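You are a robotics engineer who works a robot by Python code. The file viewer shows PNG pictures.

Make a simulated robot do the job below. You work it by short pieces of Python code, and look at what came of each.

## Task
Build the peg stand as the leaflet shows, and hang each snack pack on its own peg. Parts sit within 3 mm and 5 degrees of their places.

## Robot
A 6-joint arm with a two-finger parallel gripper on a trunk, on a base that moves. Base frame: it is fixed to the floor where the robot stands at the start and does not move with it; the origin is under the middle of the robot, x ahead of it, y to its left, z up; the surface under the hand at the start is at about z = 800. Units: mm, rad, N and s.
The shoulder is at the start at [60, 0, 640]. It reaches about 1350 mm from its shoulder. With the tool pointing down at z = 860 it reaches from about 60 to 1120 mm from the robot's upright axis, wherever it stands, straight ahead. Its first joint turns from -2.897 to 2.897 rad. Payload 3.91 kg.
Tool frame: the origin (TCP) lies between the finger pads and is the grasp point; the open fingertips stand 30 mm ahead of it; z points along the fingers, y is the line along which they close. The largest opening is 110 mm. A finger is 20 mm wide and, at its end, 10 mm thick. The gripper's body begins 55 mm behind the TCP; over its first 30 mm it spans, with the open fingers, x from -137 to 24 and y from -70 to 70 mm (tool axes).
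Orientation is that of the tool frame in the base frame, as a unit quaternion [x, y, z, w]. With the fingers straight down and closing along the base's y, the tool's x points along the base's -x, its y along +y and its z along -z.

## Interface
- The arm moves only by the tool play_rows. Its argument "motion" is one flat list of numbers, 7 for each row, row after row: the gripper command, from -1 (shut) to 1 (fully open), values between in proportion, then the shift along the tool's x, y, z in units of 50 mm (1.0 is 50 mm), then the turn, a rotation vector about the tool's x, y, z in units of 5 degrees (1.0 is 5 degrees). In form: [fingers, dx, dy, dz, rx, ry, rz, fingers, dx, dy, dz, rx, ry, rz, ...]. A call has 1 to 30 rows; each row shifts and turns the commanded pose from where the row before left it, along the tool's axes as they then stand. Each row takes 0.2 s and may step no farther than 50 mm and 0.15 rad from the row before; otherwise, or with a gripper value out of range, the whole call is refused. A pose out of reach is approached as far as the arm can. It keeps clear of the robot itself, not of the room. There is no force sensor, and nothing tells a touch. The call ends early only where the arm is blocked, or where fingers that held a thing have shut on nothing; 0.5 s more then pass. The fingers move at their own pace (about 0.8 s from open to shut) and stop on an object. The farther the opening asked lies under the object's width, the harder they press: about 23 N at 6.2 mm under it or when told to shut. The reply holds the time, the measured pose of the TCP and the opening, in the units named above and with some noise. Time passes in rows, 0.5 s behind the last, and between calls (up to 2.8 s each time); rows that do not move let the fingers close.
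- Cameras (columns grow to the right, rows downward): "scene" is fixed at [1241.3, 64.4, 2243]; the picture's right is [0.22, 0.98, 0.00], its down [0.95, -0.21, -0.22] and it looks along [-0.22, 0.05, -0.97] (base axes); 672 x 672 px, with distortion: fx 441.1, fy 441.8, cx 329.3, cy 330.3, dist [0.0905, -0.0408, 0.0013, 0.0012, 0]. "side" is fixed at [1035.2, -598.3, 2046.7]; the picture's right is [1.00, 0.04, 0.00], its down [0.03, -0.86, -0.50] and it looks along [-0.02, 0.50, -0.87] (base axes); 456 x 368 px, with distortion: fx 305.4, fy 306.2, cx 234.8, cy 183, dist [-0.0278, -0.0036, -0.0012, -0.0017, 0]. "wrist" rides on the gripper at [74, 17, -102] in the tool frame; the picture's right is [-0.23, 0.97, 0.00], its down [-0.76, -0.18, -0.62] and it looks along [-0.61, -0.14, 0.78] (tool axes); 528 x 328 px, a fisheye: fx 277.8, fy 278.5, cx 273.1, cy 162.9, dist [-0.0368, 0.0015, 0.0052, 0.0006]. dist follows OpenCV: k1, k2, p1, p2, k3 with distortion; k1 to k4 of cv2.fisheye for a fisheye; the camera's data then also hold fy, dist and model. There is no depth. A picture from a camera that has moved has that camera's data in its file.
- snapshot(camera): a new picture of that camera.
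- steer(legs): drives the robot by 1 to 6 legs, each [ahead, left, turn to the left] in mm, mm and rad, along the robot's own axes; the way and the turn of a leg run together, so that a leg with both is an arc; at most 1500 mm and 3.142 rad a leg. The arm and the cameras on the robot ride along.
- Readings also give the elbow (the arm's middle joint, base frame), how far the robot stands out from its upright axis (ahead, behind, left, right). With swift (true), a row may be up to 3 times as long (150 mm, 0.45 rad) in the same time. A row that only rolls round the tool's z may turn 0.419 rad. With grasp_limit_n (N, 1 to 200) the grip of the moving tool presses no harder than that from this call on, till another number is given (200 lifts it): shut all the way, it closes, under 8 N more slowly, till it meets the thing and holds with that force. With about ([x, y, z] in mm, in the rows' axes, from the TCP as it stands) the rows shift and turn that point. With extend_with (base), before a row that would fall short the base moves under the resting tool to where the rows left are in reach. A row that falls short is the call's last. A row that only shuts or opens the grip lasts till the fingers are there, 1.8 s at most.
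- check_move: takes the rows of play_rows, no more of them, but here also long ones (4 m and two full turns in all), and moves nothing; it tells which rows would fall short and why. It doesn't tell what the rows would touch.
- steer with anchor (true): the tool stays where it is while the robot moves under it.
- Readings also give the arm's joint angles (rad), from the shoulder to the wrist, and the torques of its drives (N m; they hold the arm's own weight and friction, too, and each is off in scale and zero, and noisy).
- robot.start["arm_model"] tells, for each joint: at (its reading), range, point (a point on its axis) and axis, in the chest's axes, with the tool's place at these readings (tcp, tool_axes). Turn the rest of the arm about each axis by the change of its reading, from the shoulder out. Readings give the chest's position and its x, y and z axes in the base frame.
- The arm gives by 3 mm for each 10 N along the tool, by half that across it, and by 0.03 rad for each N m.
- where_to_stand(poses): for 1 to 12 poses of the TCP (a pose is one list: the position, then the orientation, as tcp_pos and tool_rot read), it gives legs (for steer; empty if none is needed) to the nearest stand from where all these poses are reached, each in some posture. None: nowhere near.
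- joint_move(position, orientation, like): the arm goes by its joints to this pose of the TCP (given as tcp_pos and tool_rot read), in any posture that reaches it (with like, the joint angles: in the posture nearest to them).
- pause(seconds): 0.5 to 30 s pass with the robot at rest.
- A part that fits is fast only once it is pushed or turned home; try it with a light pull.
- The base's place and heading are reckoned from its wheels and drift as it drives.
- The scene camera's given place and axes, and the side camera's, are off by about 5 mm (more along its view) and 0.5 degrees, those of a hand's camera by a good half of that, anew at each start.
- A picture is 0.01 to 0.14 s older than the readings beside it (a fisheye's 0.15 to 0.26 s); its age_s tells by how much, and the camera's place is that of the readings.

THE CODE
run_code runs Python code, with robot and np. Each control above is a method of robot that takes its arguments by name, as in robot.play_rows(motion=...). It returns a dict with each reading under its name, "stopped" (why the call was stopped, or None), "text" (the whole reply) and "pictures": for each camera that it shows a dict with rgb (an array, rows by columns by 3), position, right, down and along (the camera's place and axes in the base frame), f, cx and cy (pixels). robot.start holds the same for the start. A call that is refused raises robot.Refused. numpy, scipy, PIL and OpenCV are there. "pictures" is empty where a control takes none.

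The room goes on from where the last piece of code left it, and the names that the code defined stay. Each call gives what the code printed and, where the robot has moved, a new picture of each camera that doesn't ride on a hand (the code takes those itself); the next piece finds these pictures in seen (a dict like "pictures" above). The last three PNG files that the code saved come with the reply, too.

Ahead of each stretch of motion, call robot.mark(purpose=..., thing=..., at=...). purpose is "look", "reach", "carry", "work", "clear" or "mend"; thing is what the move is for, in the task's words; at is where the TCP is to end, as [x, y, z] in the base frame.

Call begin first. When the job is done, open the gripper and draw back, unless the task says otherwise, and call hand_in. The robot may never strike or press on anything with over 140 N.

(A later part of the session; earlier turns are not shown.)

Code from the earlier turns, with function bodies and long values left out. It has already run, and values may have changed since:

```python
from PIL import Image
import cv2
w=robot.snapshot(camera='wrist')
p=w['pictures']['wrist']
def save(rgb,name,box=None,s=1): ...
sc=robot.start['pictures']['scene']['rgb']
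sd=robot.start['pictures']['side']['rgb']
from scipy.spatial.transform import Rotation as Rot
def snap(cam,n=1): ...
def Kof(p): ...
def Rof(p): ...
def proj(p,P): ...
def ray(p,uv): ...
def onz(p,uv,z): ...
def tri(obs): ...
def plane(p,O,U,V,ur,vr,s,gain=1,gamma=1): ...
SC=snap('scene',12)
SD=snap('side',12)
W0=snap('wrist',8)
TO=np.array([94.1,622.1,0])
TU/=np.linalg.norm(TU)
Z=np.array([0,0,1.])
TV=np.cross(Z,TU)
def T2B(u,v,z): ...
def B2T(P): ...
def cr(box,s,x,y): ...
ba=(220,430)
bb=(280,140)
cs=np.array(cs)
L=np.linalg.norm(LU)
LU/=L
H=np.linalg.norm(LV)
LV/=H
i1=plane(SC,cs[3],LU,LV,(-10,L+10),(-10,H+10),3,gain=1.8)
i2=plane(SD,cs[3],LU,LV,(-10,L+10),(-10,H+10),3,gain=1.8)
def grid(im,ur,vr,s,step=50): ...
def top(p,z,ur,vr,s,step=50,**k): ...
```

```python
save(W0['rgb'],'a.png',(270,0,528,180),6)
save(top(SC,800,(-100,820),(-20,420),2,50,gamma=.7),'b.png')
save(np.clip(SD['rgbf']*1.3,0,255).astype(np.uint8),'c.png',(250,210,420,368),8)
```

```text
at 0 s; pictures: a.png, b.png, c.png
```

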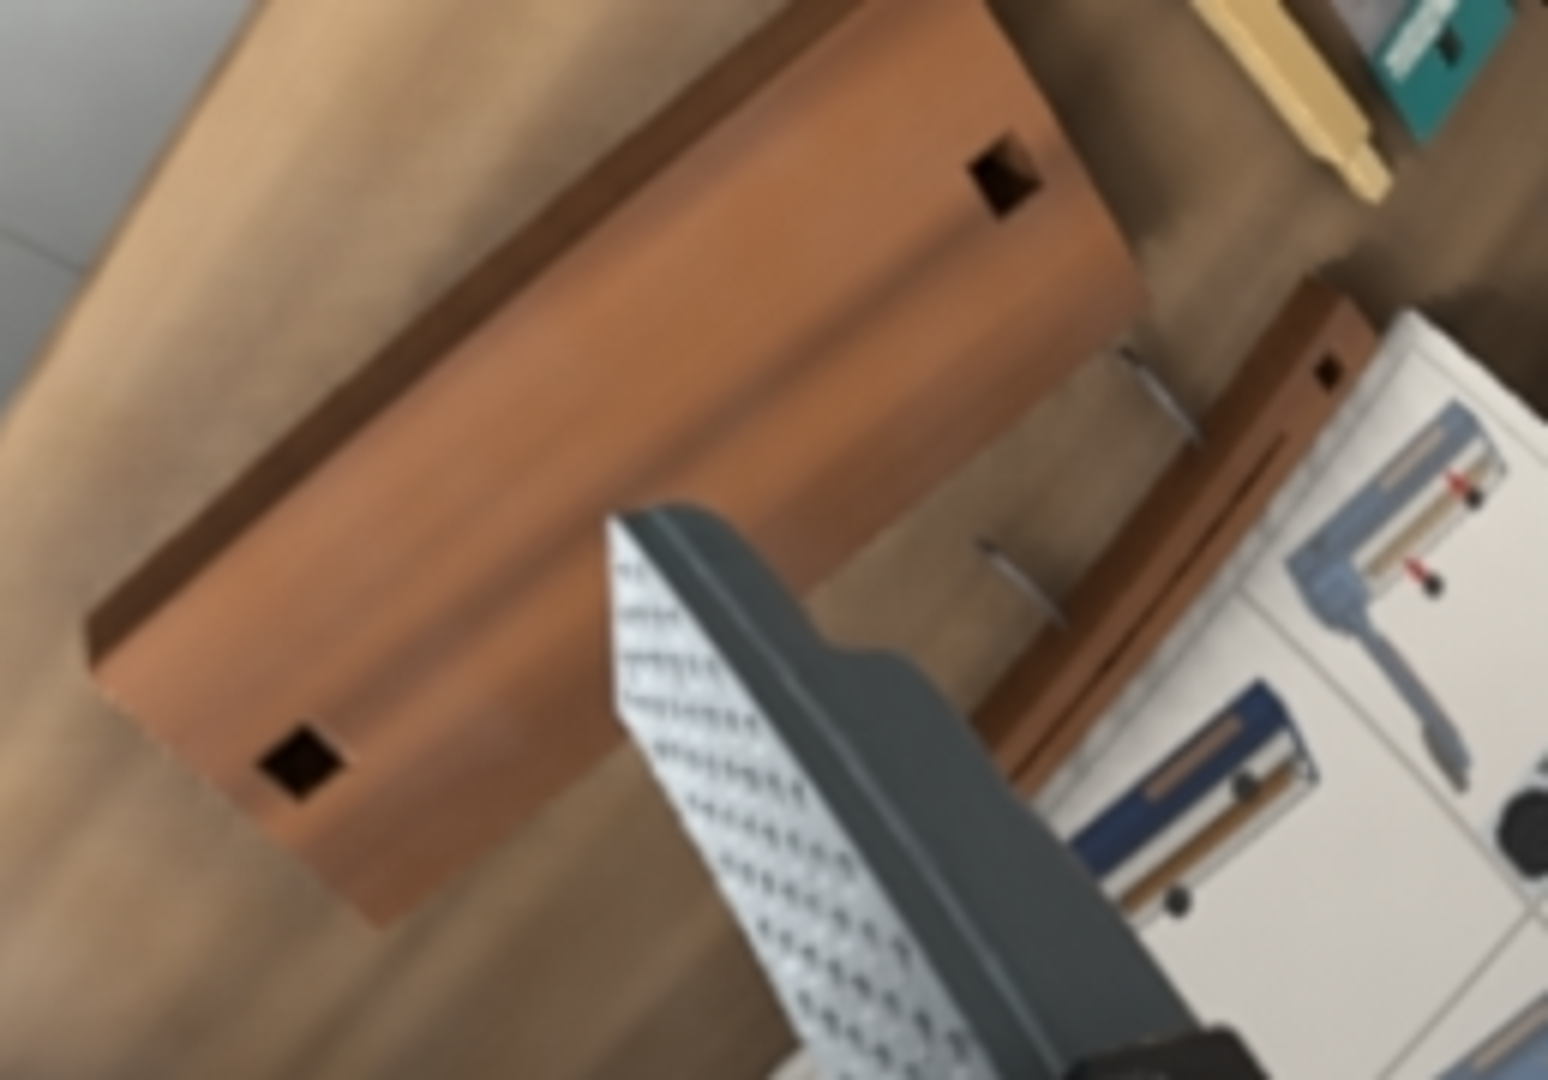

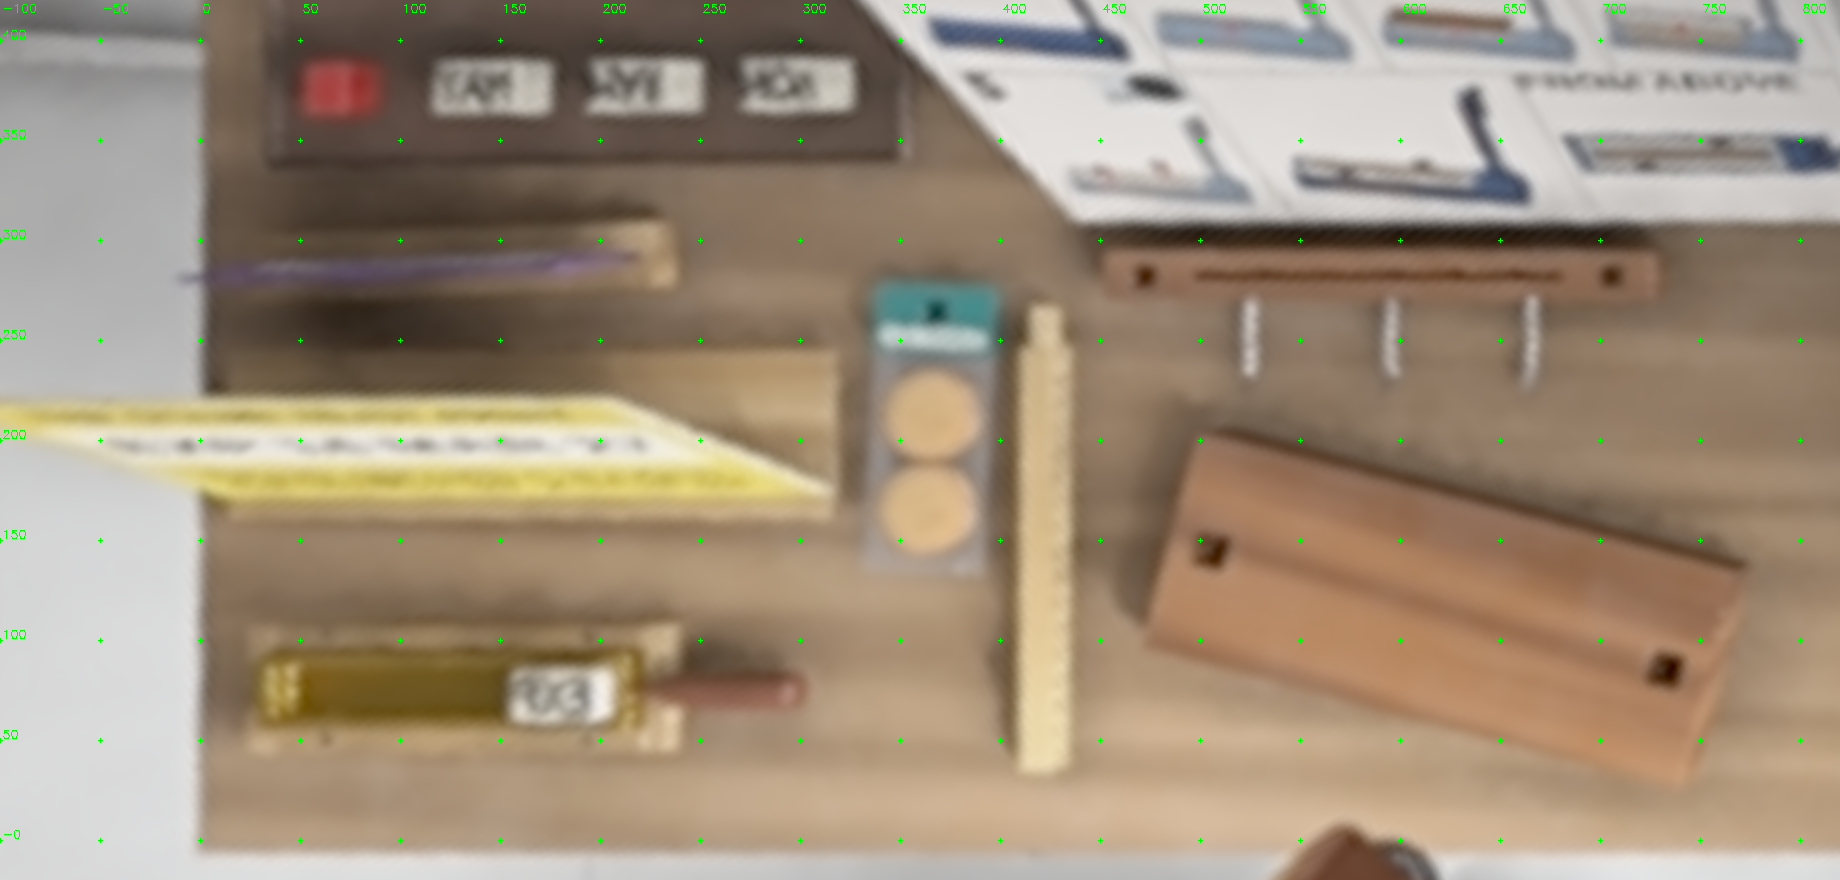

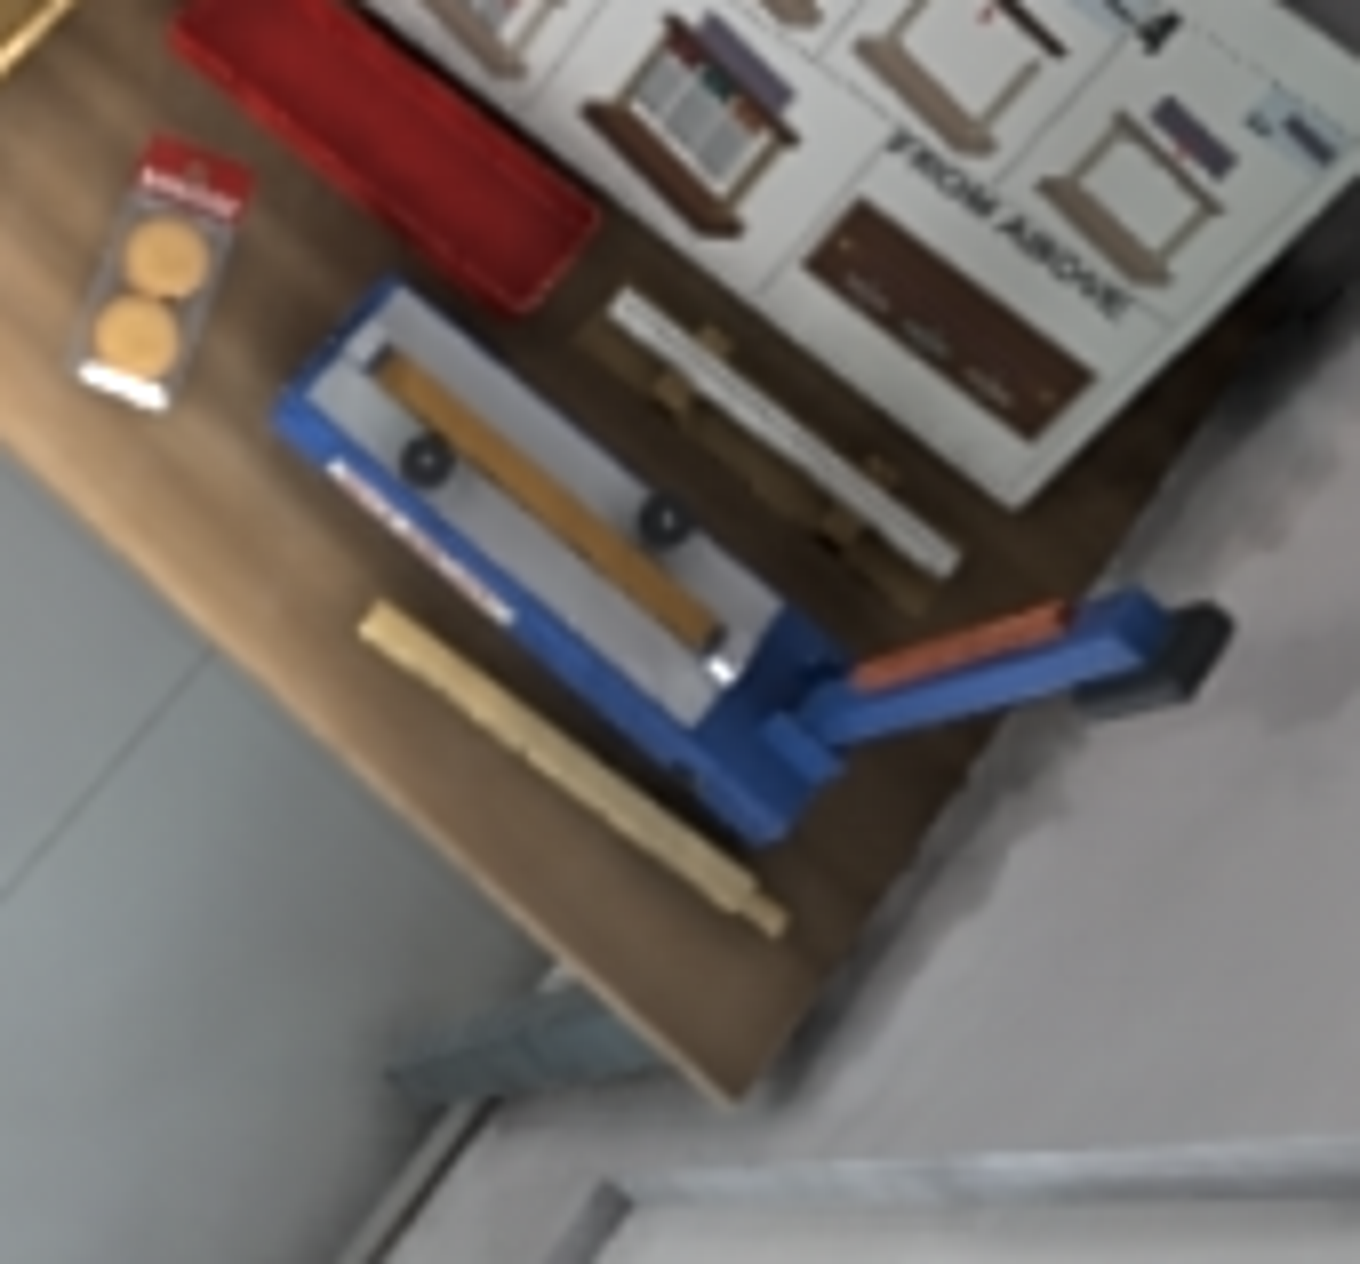

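```python
bw=(270,0); bs=(300,80); bd=(90,50)
pts={
'holeL':[(W0,cr(bw,6,1005,176)),(SC,cr(bs,5,402,707))],
'holeR':[(W0,cr(bw,6,302,762)),(SC,cr(bs,5,171,933)),(SD,cr(bd,6,515,693))],
'barholeL':[(W0,cr(bw,6,1327,371)),(SC,cr(bs,5,597,752)),(SD,cr(bd,6,489,404))],
'baseFR':[(W0,cr(bw,6,91,675)),(SC,cr(bs,5,95,912)),(SD,cr(bd,6,463,748))],
'baseBR':[(W0,cr(bw,6,381,934)),(SD,cr(bd,6,587,684))],
'baseBL':[(W0,cr(bw,6,1152,298)),(SC,cr(bs,5,476,737))],
'tealhole':[(W0,cr(bw,6,1450,46)),(SC,cr(bs,5,642,625))],
'tealc':[(W0,cr(bw,6,1423,145)),(SC,cr(bs,5,637,668))],
'tenon':[(W0,cr(bw,6,1385,192)),(SC,cr(bs,5,610,688)),(SD,cr(bd,6,435,388))],
'leafBL':[(W0,cr(bw,6,1407,308)),(SC,cr(bs,5,650,733)),(SD,cr(bd,6,483,377))],
'leafTL':[(SC,cr(bs,5,1000,648)),(SD,cr(bd,6,567,53))],
'signTR':[(SC,cr(bs,5,694,414)),(SD,cr(bd,6,287,221))],
'signTL':[(SC,cr(bs,5,893,46)),(SD,cr(bd,6,82,61))],
'cardBR':[(SC,cr(bs,5,769,473)),(SD,cr(bd,6,318,255))],
'postAend':[(SC,cr(bs,5,322,545)),(SD,cr(bd,6,233,536))],
'tableBL':[(SC,cr(bs,5,1183,358)),(SD,cr(bd,6,357,58))],
}
for k,o in pts.items():
    X,e=tri(o); print(k,B2T(X),e)
save(top(W0,822,(380,800),(0,330),4,20),'a.png')
save(SC['rgb'],'b.png',(270,110,350,240),9)
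save(SD['rgb'],'c.png',(85,75,175,165),12)
```

```text
holeL [526.2 150.8 839. ] [array([ 1.1, -0.4]), array([-0.4,  0.4])]
holeR [749.5  93.7 833.2] [array([-0.4, -0.5]), array([-0.2,  2. ]), array([-1.1, -0.8])]
barholeL [489.  284.6 820.3] [array([-0.8, -1.1]), array([-0.6,  2.4]), array([-1. , -1.3])]
baseFR [756.7  37.4 825.2] [array([-1. , -1.4]), array([-0.5,  1.2]), array([-0.3, -0.9])]
baseBR [786.8 144.3 826.8] [array([-1.3, -0.7]), array([ 0.2, -0.5])]
baseBL [520.9 205.8 839.3] [array([ 0.6, -0.2]), array([-0.2,  0.2])]
tealhole [377.2 266.3 811.6] [array([ 0.8, -0.5]), array([-0.3,  0.6])]
tealc [408.  277.9 811.9] [array([ 0.8, -0.4]), array([-0.3,  0.5])]
tenon [434.1 269.2 812.2] [array([-1.9, -1.1]), array([-0.5,  1.4]), array([-0.5, -1.3])]
leafBL [449.1 309.4 806.3] [array([-1.6, -0.9]), array([-0.5,  1.8]), array([-0.8, -1.3])]
leafTL [ 436.5  468.7 1049.3] [array([-0.1,  1.5]), array([-0.8, -0.4])]
signTR [311.1 238.7 944. ] [array([-0.1,  1.9]), array([-1.1, -0.6])]
signTL [ 12.5 233.5 949.7] [array([-0.1,  1.9]), array([-1. , -0.6])]
cardBR [232.6 293.7 814.6] [array([-0. ,  0.9]), array([-0.5, -0.3])]
postAend [428.1  40.9 798.2] [array([0. , 2.1]), array([-1.4, -0.6])]
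tableBL [ -7.6 514.8 782.4] [array([-0.2,  1.9]), array([-0.9, -0.6])]
at 0 s; pictures: a.png, b.png, c.png
```

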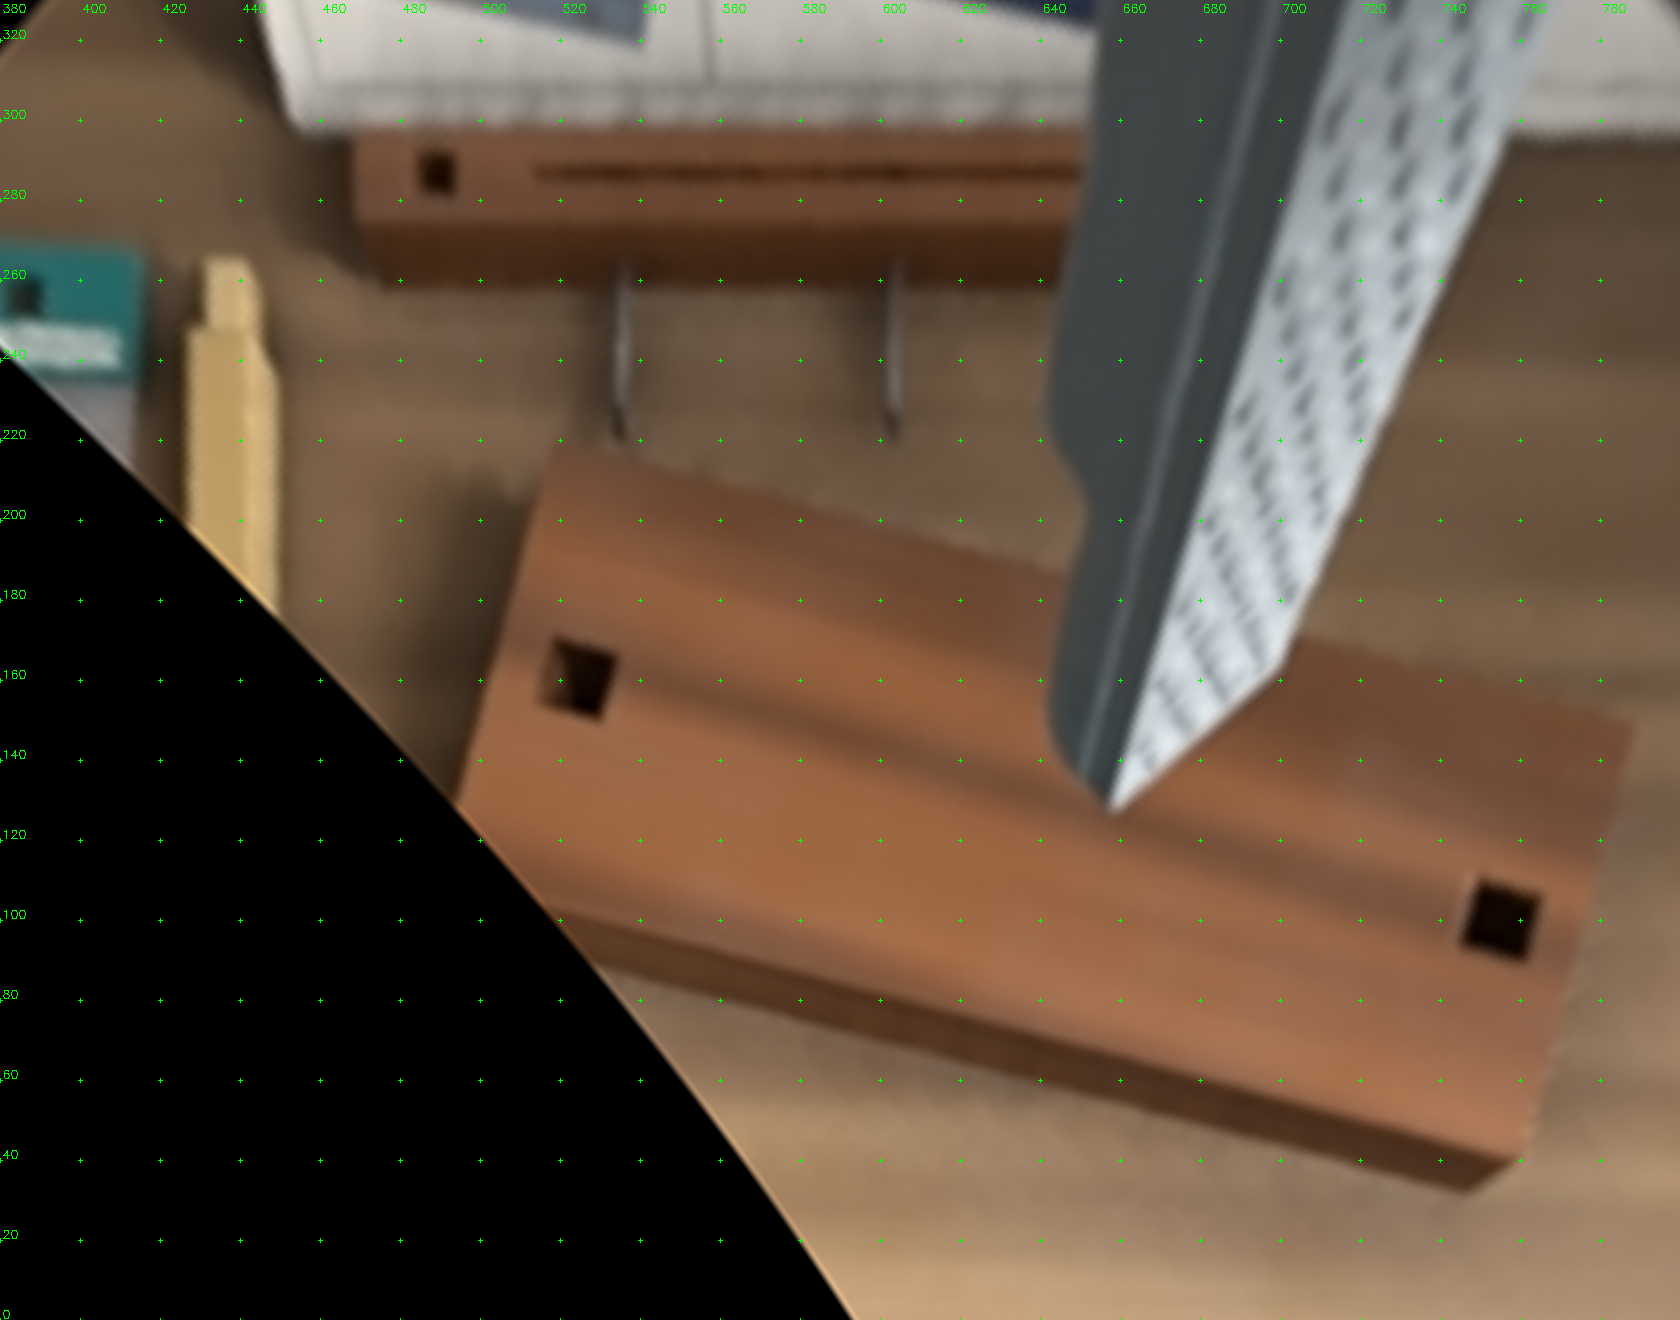

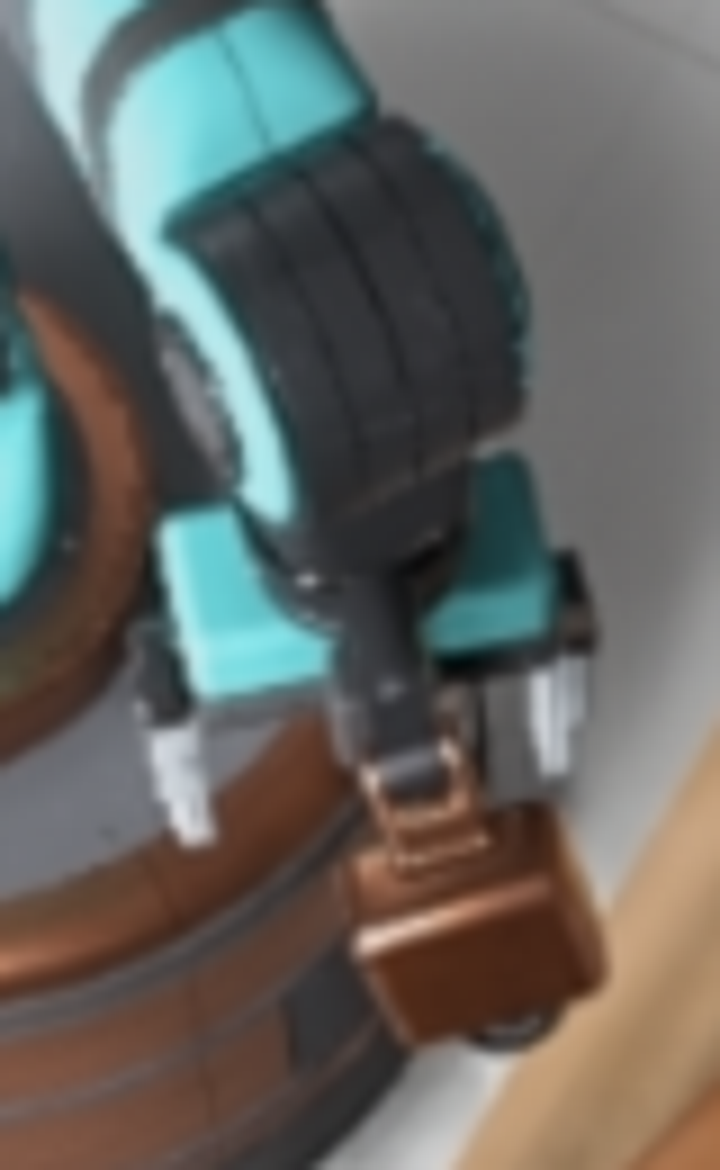

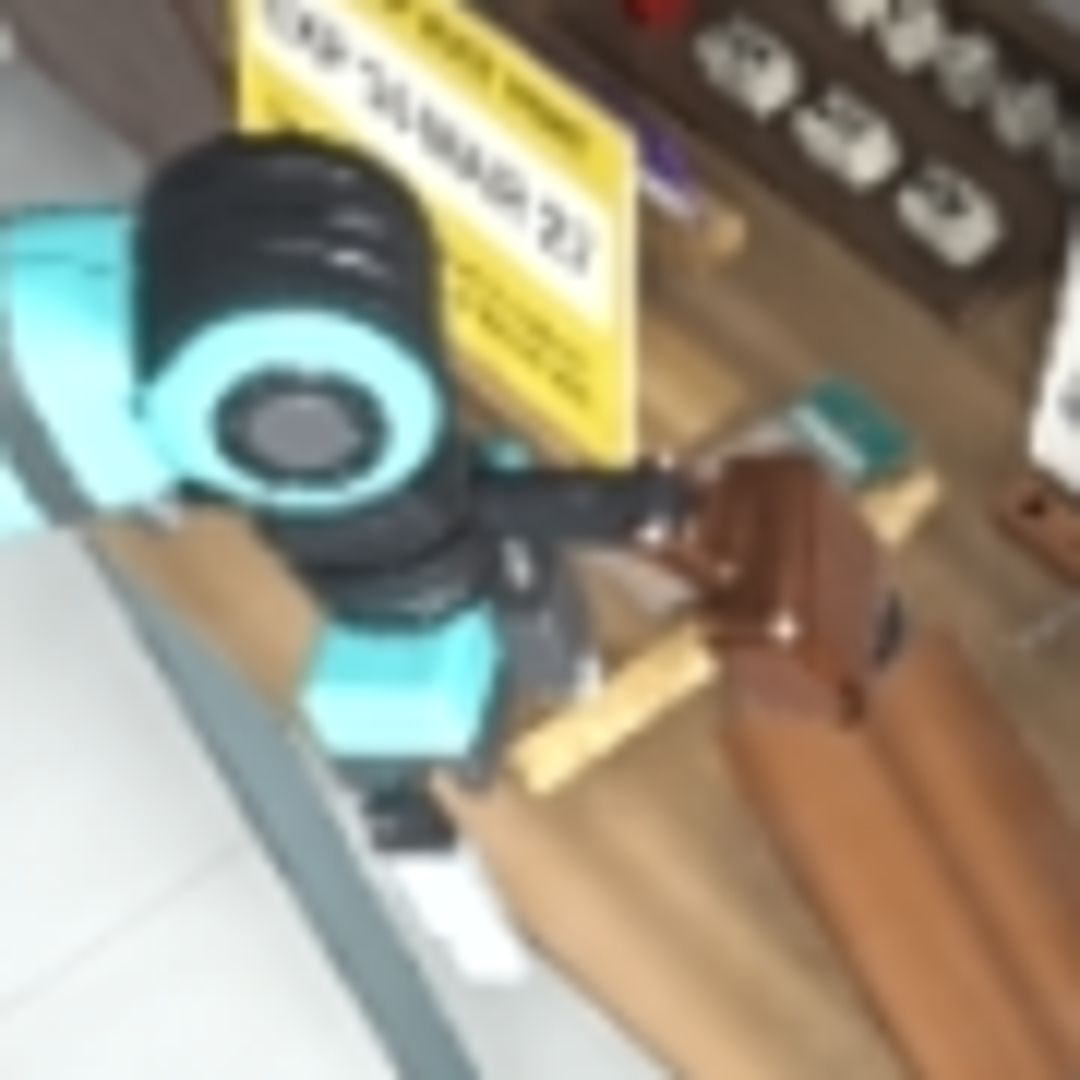

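```python
np.set_printoptions(precision=2,suppress=True,linewidth=160)
print({k:v for k,v in robot.start.items() if k not in('pictures','arm_model','text')})
save((255*(SC['rgbf']/255)**.7).astype(np.uint8),'a.png',(110,430,270,620),7)
save(W0['rgb'],'b.png',s=3)
save((255*(W0['rgbf']/255)**.5).astype(np.uint8),'c.png',(340,70,528,280),6)
```

```text
{'stopped': None, 'time_s': 0.0, 'tcp_pos': [573.5, 159.1, 1079.9], 'tool_rot': [0.0, 1.0, 0.0, 0.0], 'gripper_width': 110.0, 'joint angles': [-0.3, -0.101, 0.0, 1.66, 0.0, 1.58, 0.298], 'joint torques': [-0.11, -20.56, -1.65, -22.11, 0.17, 0.13, 0.33], 'elbow': [48.6, -2.5, 1231.7], 'robot x, y, heading': [0.1, 0.4, 0.003], 'stands out': [712.0, 305.0, 305.0, 305.0], 'chest position': [61.7, 1.2, 638.9], 'chest axes': [[1.0, 0.0, -0.0025], [0.0, 1.0, -0.0005], [0.0025, 0.0005, 1.0]]}
at 0 s; pictures: a.png, b.png, c.png
```

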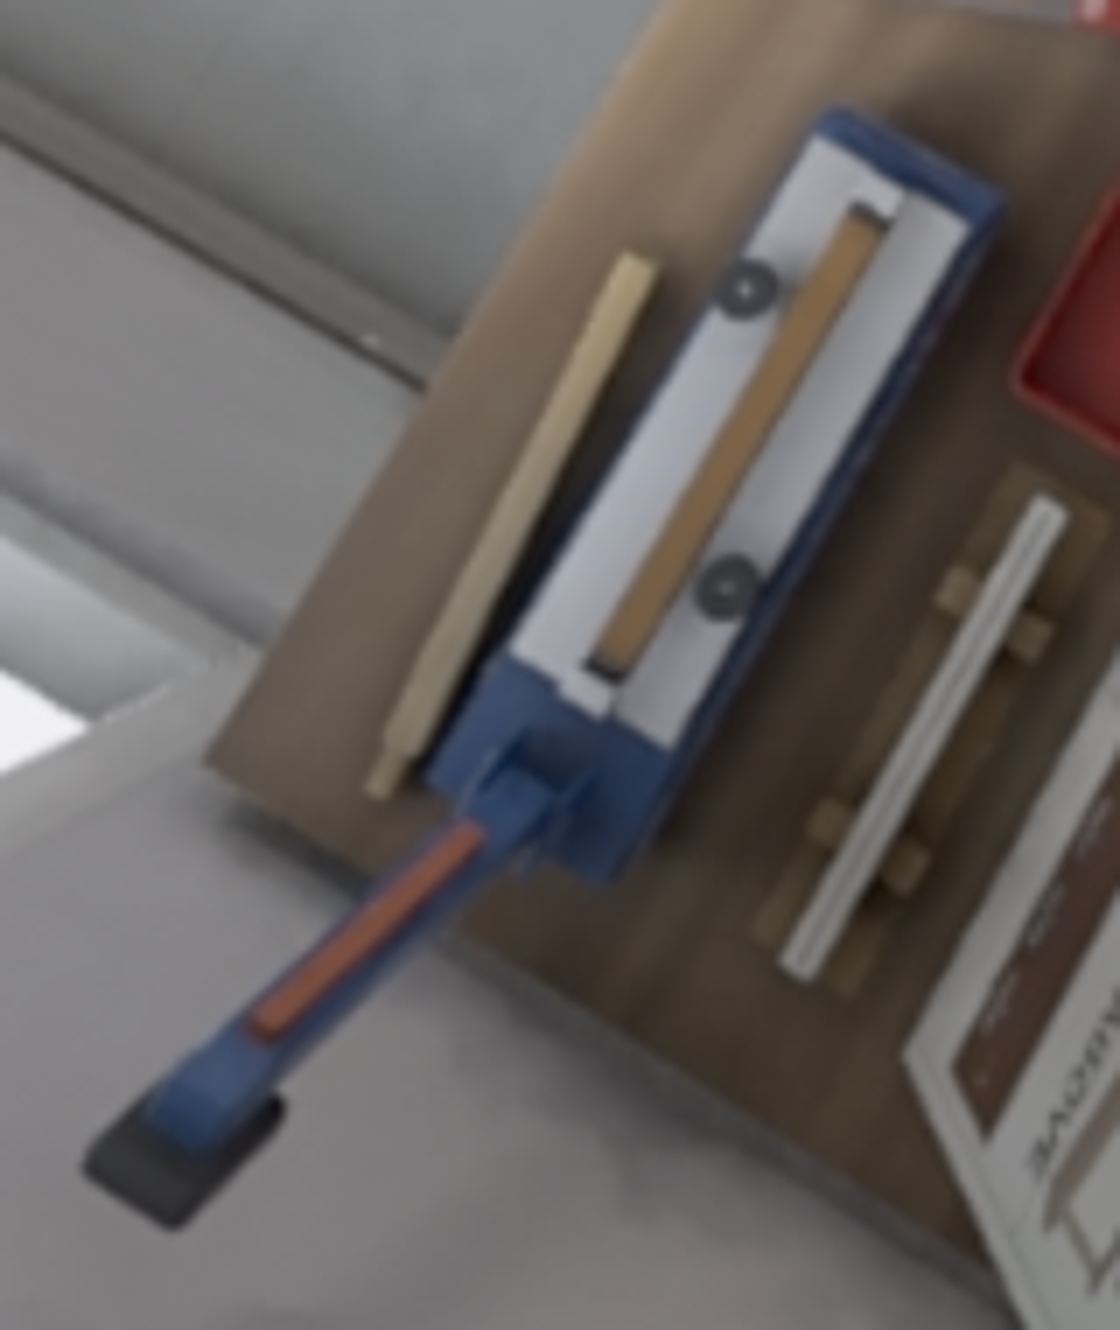

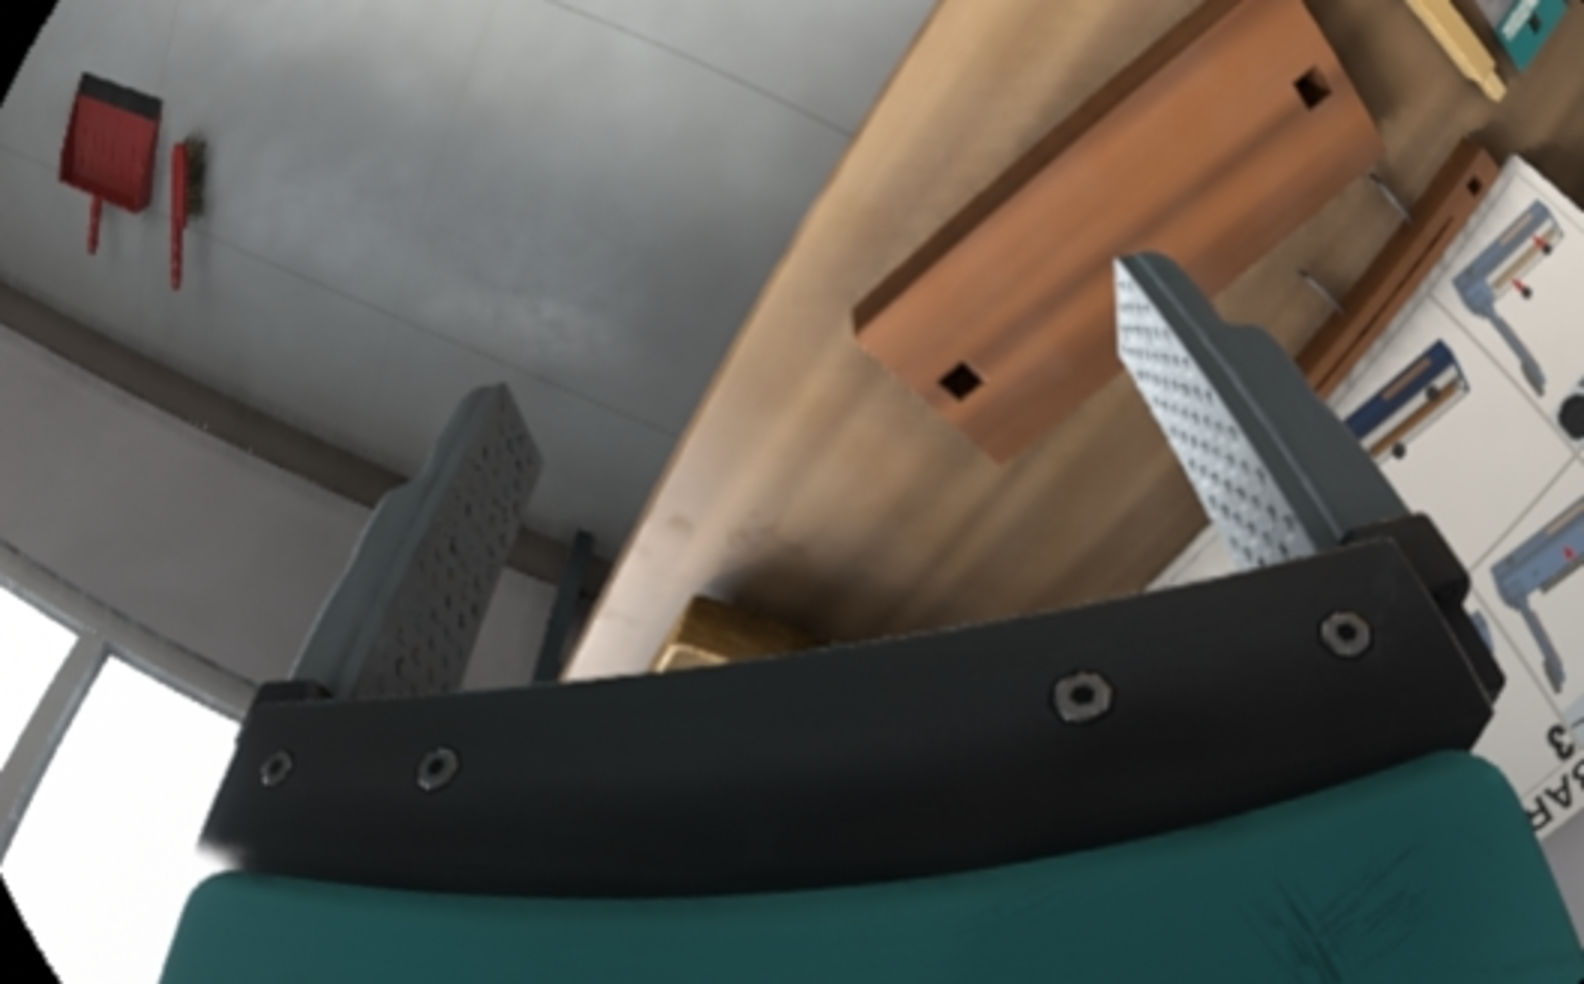

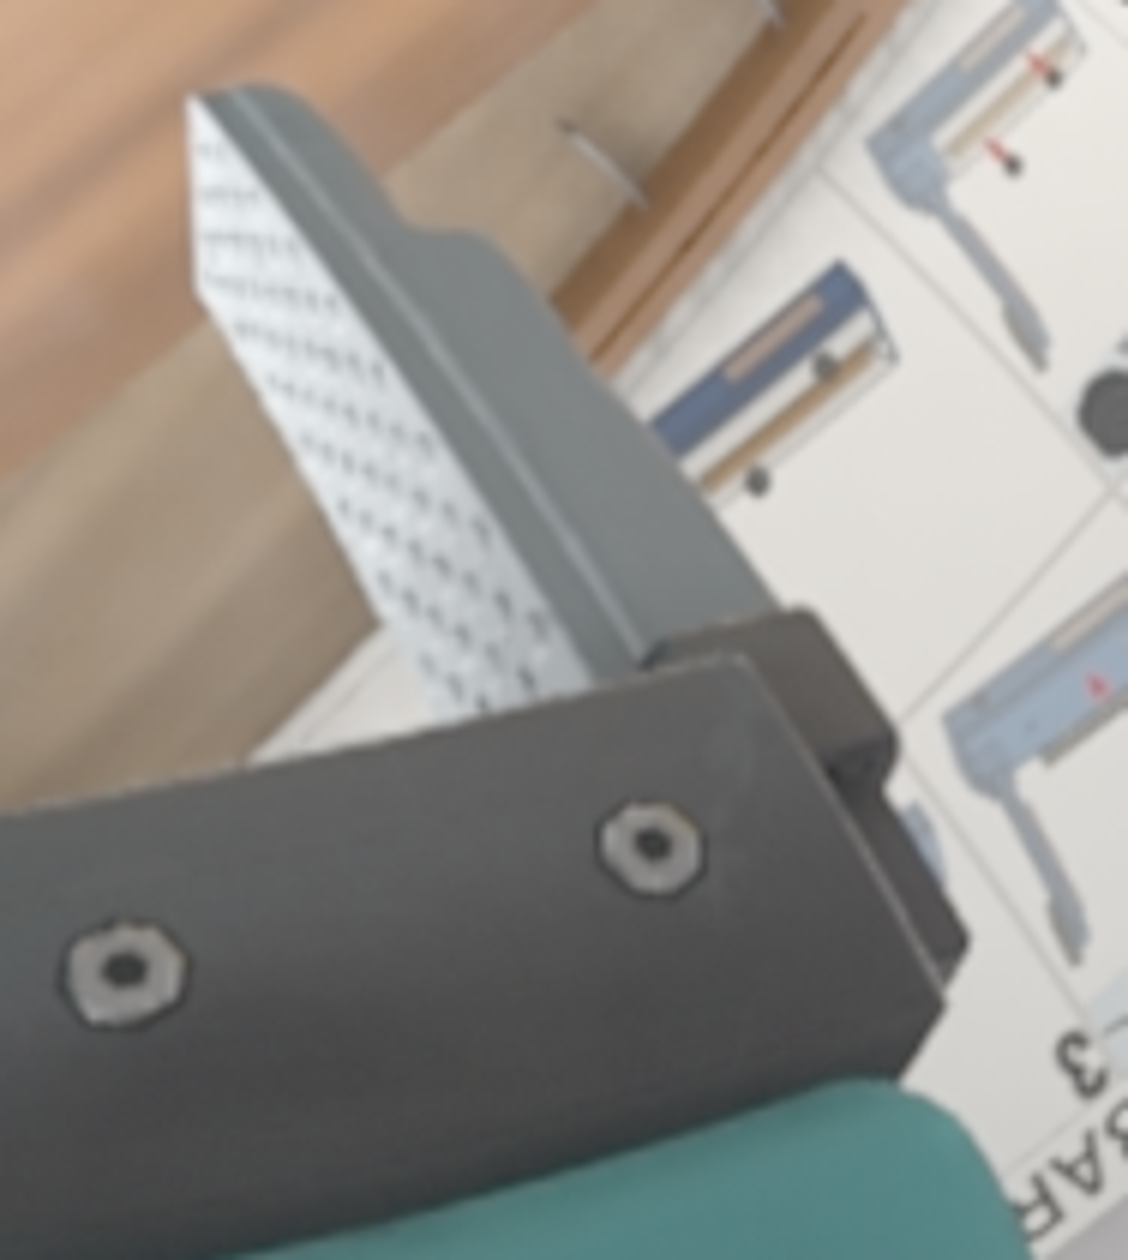

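```python
from scipy.optimize import least_squares
R0=Rot.from_quat(robot.start['tool_rot']).as_matrix(); P0=np.array(robot.start['tcp_pos'])
CT=dict(W0); CT['position']=R0.T@(W0['position']-P0)
for k in['right','down','along']: CT[k]=R0.T@W0[k]
print(CT['position'],Rof(CT).round(4).tolist())
b3=(0,0); bc=(340,70)
padobs=[((10,55,30),cr(bc,6,187,92)),((-10,55,30),cr(bc,6,195,293)),((10,-55,30),cr(b3,3,505,381)),((-10,-55,30),cr(b3,3,543,463))]
for P,uv in padobs: print(P,proj(CT,P),uv)
def onplane(p,uv,n,d):
    r=ray(p,uv); n=np.array(n,float); t=(d-p['position']@n)/(r@n); return np.squeeze(p['position']+r*t[:,None])
print('rail',onplane(CT,[cr(bc,6,742,655),cr(b3,3,256,706)],(0,0,1),-55))
print('finger',onplane(CT,[cr(bc,6,187,92),cr(bc,6,300,100),cr(bc,6,405,220),cr(bc,6,485,235),cr(bc,6,600,380),cr(bc,6,780,605),cr(bc,6,595,682)],(1,0,0),10))
be=(110,430); bf=(250,210); bg=(270,110); bh=(85,75)
pts.update({
'knob1':[(SC,cr(be,7,745,290)),(SD,cr(bf,8,427,460))],
'knob2':[(SC,cr(be,7,728,586)),(SD,cr(bf,8,667,518))],
'tableFR':[(SC,cr(be,7,204,765)),(SD,cr(bf,8,738,1103))],
'levertop':[(SC,cr(be,7,145,1110)),(SD,cr(bf,8,1117,632))],
'handle1':[(SC,cr(be,7,82,1168)),(SD,cr(bf,8,1195,690))],
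'handle2':[(SC,cr(be,7,175,1232)),(SD,cr(bf,8,1235,622))],
'plateFR':[(SC,cr(be,7,508,650)),(SD,cr(bf,8,693,727))],
'plateFL':[(SC,cr(be,7,815,135)),(SD,cr(bf,8,305,395))],
'plateBL':[(SC,cr(be,7,970,225)),(SD,cr(bf,8,403,283))],
'Bend':[(SC,cr(be,7,640,260)),(SD,cr(bf,8,372,612))],
'Btip':[(SC,cr(be,7,375,795)),(SD,cr(bf,8,785,925))],
'rubtop':[(SC,cr(be,7,262,1030)),(SD,cr(bf,8,1060,610))],
'pL0':[(SC,cr(ba,5,695,257)),(SD,cr(bb,7,345,110))],
'pL1':[(SC,cr(ba,5,265,1120)),(SD,cr(bb,7,1033,580))],
'pL2':[(SC,cr(ba,5,97,757)),(SD,cr(bb,7,680,937))],
'pL3':[(SC,cr(ba,5,457,87)),(SD,cr(bb,7,105,487))],
'box_top':[(SC,cr(bg,9,362,943)),(SD,cr(bh,12,786,627))],
'box_out':[(SC,cr(bg,9,405,1048)),(SD,cr(bh,12,857,725))],
'fingertip':[(SC,cr(bg,9,200,843)),(SD,cr(bh,12,518,978))],
'brush':[(W0,cr(b3,3,176,288)),(SC,(78.5,358.5))],
'pan':[(W0,cr(b3,3,93,252)),(SC,(32.5,337.5))],
})
def adj(p,d):
    q=dict(p); Rm=Rof(p); Rn=Rot.from_rotvec(d[3:]).as_matrix().T@Rm
    q['position']=p['position']+d[:3]@Rm; q['right'],q['down'],q['along']=Rn; return q
names=list(pts); X0=np.array([tri(pts[k])[0] for k in names])
def res(x):
    cams={id(SC):adj(SC,x[:6]),id(SD):adj(SD,x[6:12]),id(W0):adj(W0,x[12:18])}
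    X=x[18:].reshape(-1,3); r=[]
    for k,P in zip(names,X):
        for p,uv in pts[k]: r+=list((proj(cams[id(p)],P)-uv)/0.5)
        if k in('tableFR','tableBL'): r.append((P[2]-800)/3)
    ct=adj(CT,x[12:18])
    for P,uv in padobs: r+=list((proj(ct,P)-uv)/1.0)
    r+=list((X[names.index('fingertip')]-(P0+R0@[-10,-60,30]))/4)
    s=np.array([4,4,7,.007,.007,.007])
    return np.r_[r,x[:6]/s,x[6:12]/s,x[12:18]/(s*.55)]
o=least_squares(res,np.r_[np.zeros(18),X0.ravel()],loss='soft_l1',x_scale='jac')
print((o.x[:18].reshape(3,6)*[1,1,1,1000,1000,1000]))
dSC,dSD,dW=o.x[:6],o.x[6:12],o.x[12:18]
for k,P in zip(names,o.x[18:].reshape(-1,3)): print(k,B2T(P), R0.T@(P-P0) if k[:3] in('box','fin') else '')
SCa=adj(SC,dSC);SDa=adj(SD,dSD)
save(top(SCa,815,(1180,1920),(-60,330),2.4,50,gamma=.7),'a.png')
```

```text
[  74.4   17.  -101.5] [[-0.2267, 0.974, 0.0009], [-0.7621, -0.1768, -0.6229], [-0.6065, -0.1419, 0.7823]]
(10, 55, 30) [370.6   88.17] (370.75, 84.91666666666667)
(-10, 55, 30) [372.26 119.95] (372.0833333333333, 118.41666666666666)
(10, -55, 30) [177.06 127.97] (168.0, 126.66666666666667)
(-10, -55, 30) [189.97 154.94] (180.66666666666666, 154.0)
rail [[ 21.01  58.57 -55.  ]
 [ 21.26 -65.57 -55.  ]]
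finger [[ 10.    56.37  33.98]
 [ 10.    65.78  29.02]
 [ 10.    65.99   5.64]
 [ 10.    71.39   1.68]
 [ 10.    70.95 -18.64]
 [ 10.    71.8  -42.43]
 [ 10.    57.21 -44.71]]
[[-0.15 -0.08  0.29 -6.72  1.66 -1.15]
 [ 1.2  -1.16  1.43  2.65 -0.68  5.13]
 [ 2.66 -0.19  7.44 -0.26  1.47 -1.59]]
holeL [529.24 156.68 829.24] 
holeR [750.66  97.92 831.24] 
barholeL [491.18 289.77 817.3 ] 
baseFR [758.57  43.28 823.6 ] 
baseBR [784.61 146.78 829.6 ] 
baseBL [523.5  211.97 830.12] 
tealhole [379.65 272.3  802.57] 
tealc [410.43 284.02 802.88] 
tenon [436.23 274.49 810.54] 
leafBL [450.85 314.4  804.33] 
leafTL [ 446.57  470.64 1058.87] 
signTR [323.55 242.73 955.61] 
signTL [ 32.73 237.6  965.02] 
cardBR [249.86 298.35 830.19] 
postAend [437.97  46.92 809.56] 
tableBL [ 12.   515.77 799.88] 
knob1 [1488.83  112.69  880.17] 
knob2 [1587.9   168.52  878.84] 
tableFR [1769.73    3.08  800.05] 
levertop [1712.87  131.62 1177.55] 
handle1 [1734.44  125.36 1179.98] 
handle2 [1736.43  158.64 1176.01] 
plateFR [1652.46  101.99  868.59] 
plateFL [1425.26  102.28  865.12] 
plateBL [1424.86  179.64  866.43] 
Bend [1512.38   55.77  818.07] 
Btip [1740.16   75.61  816.3 ] 
rubtop [1698.76  141.85 1131.39] 
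pL0 [1300.77  470.19 1065.35] 
pL1 [1717.67  469.95 1067.33] 
pL2 [1721.75  321.59  806.07] 
pL3 [1301.52  321.15  803.41] 
box_top [ 775.78   35.1  1182.58] [-124.51  -25.22 -102.68]
box_out [ 774.63   46.67 1124.58] [-131.32  -15.8   -44.68]
fingertip [ 712.86  -68.9  1046.01] [ -8.44 -61.33  33.89]
brush [1517.06 -882.11   79.47] 
pan [ 1540.63 -1144.69    59.21]
at 0 s; pictures: a.png
```

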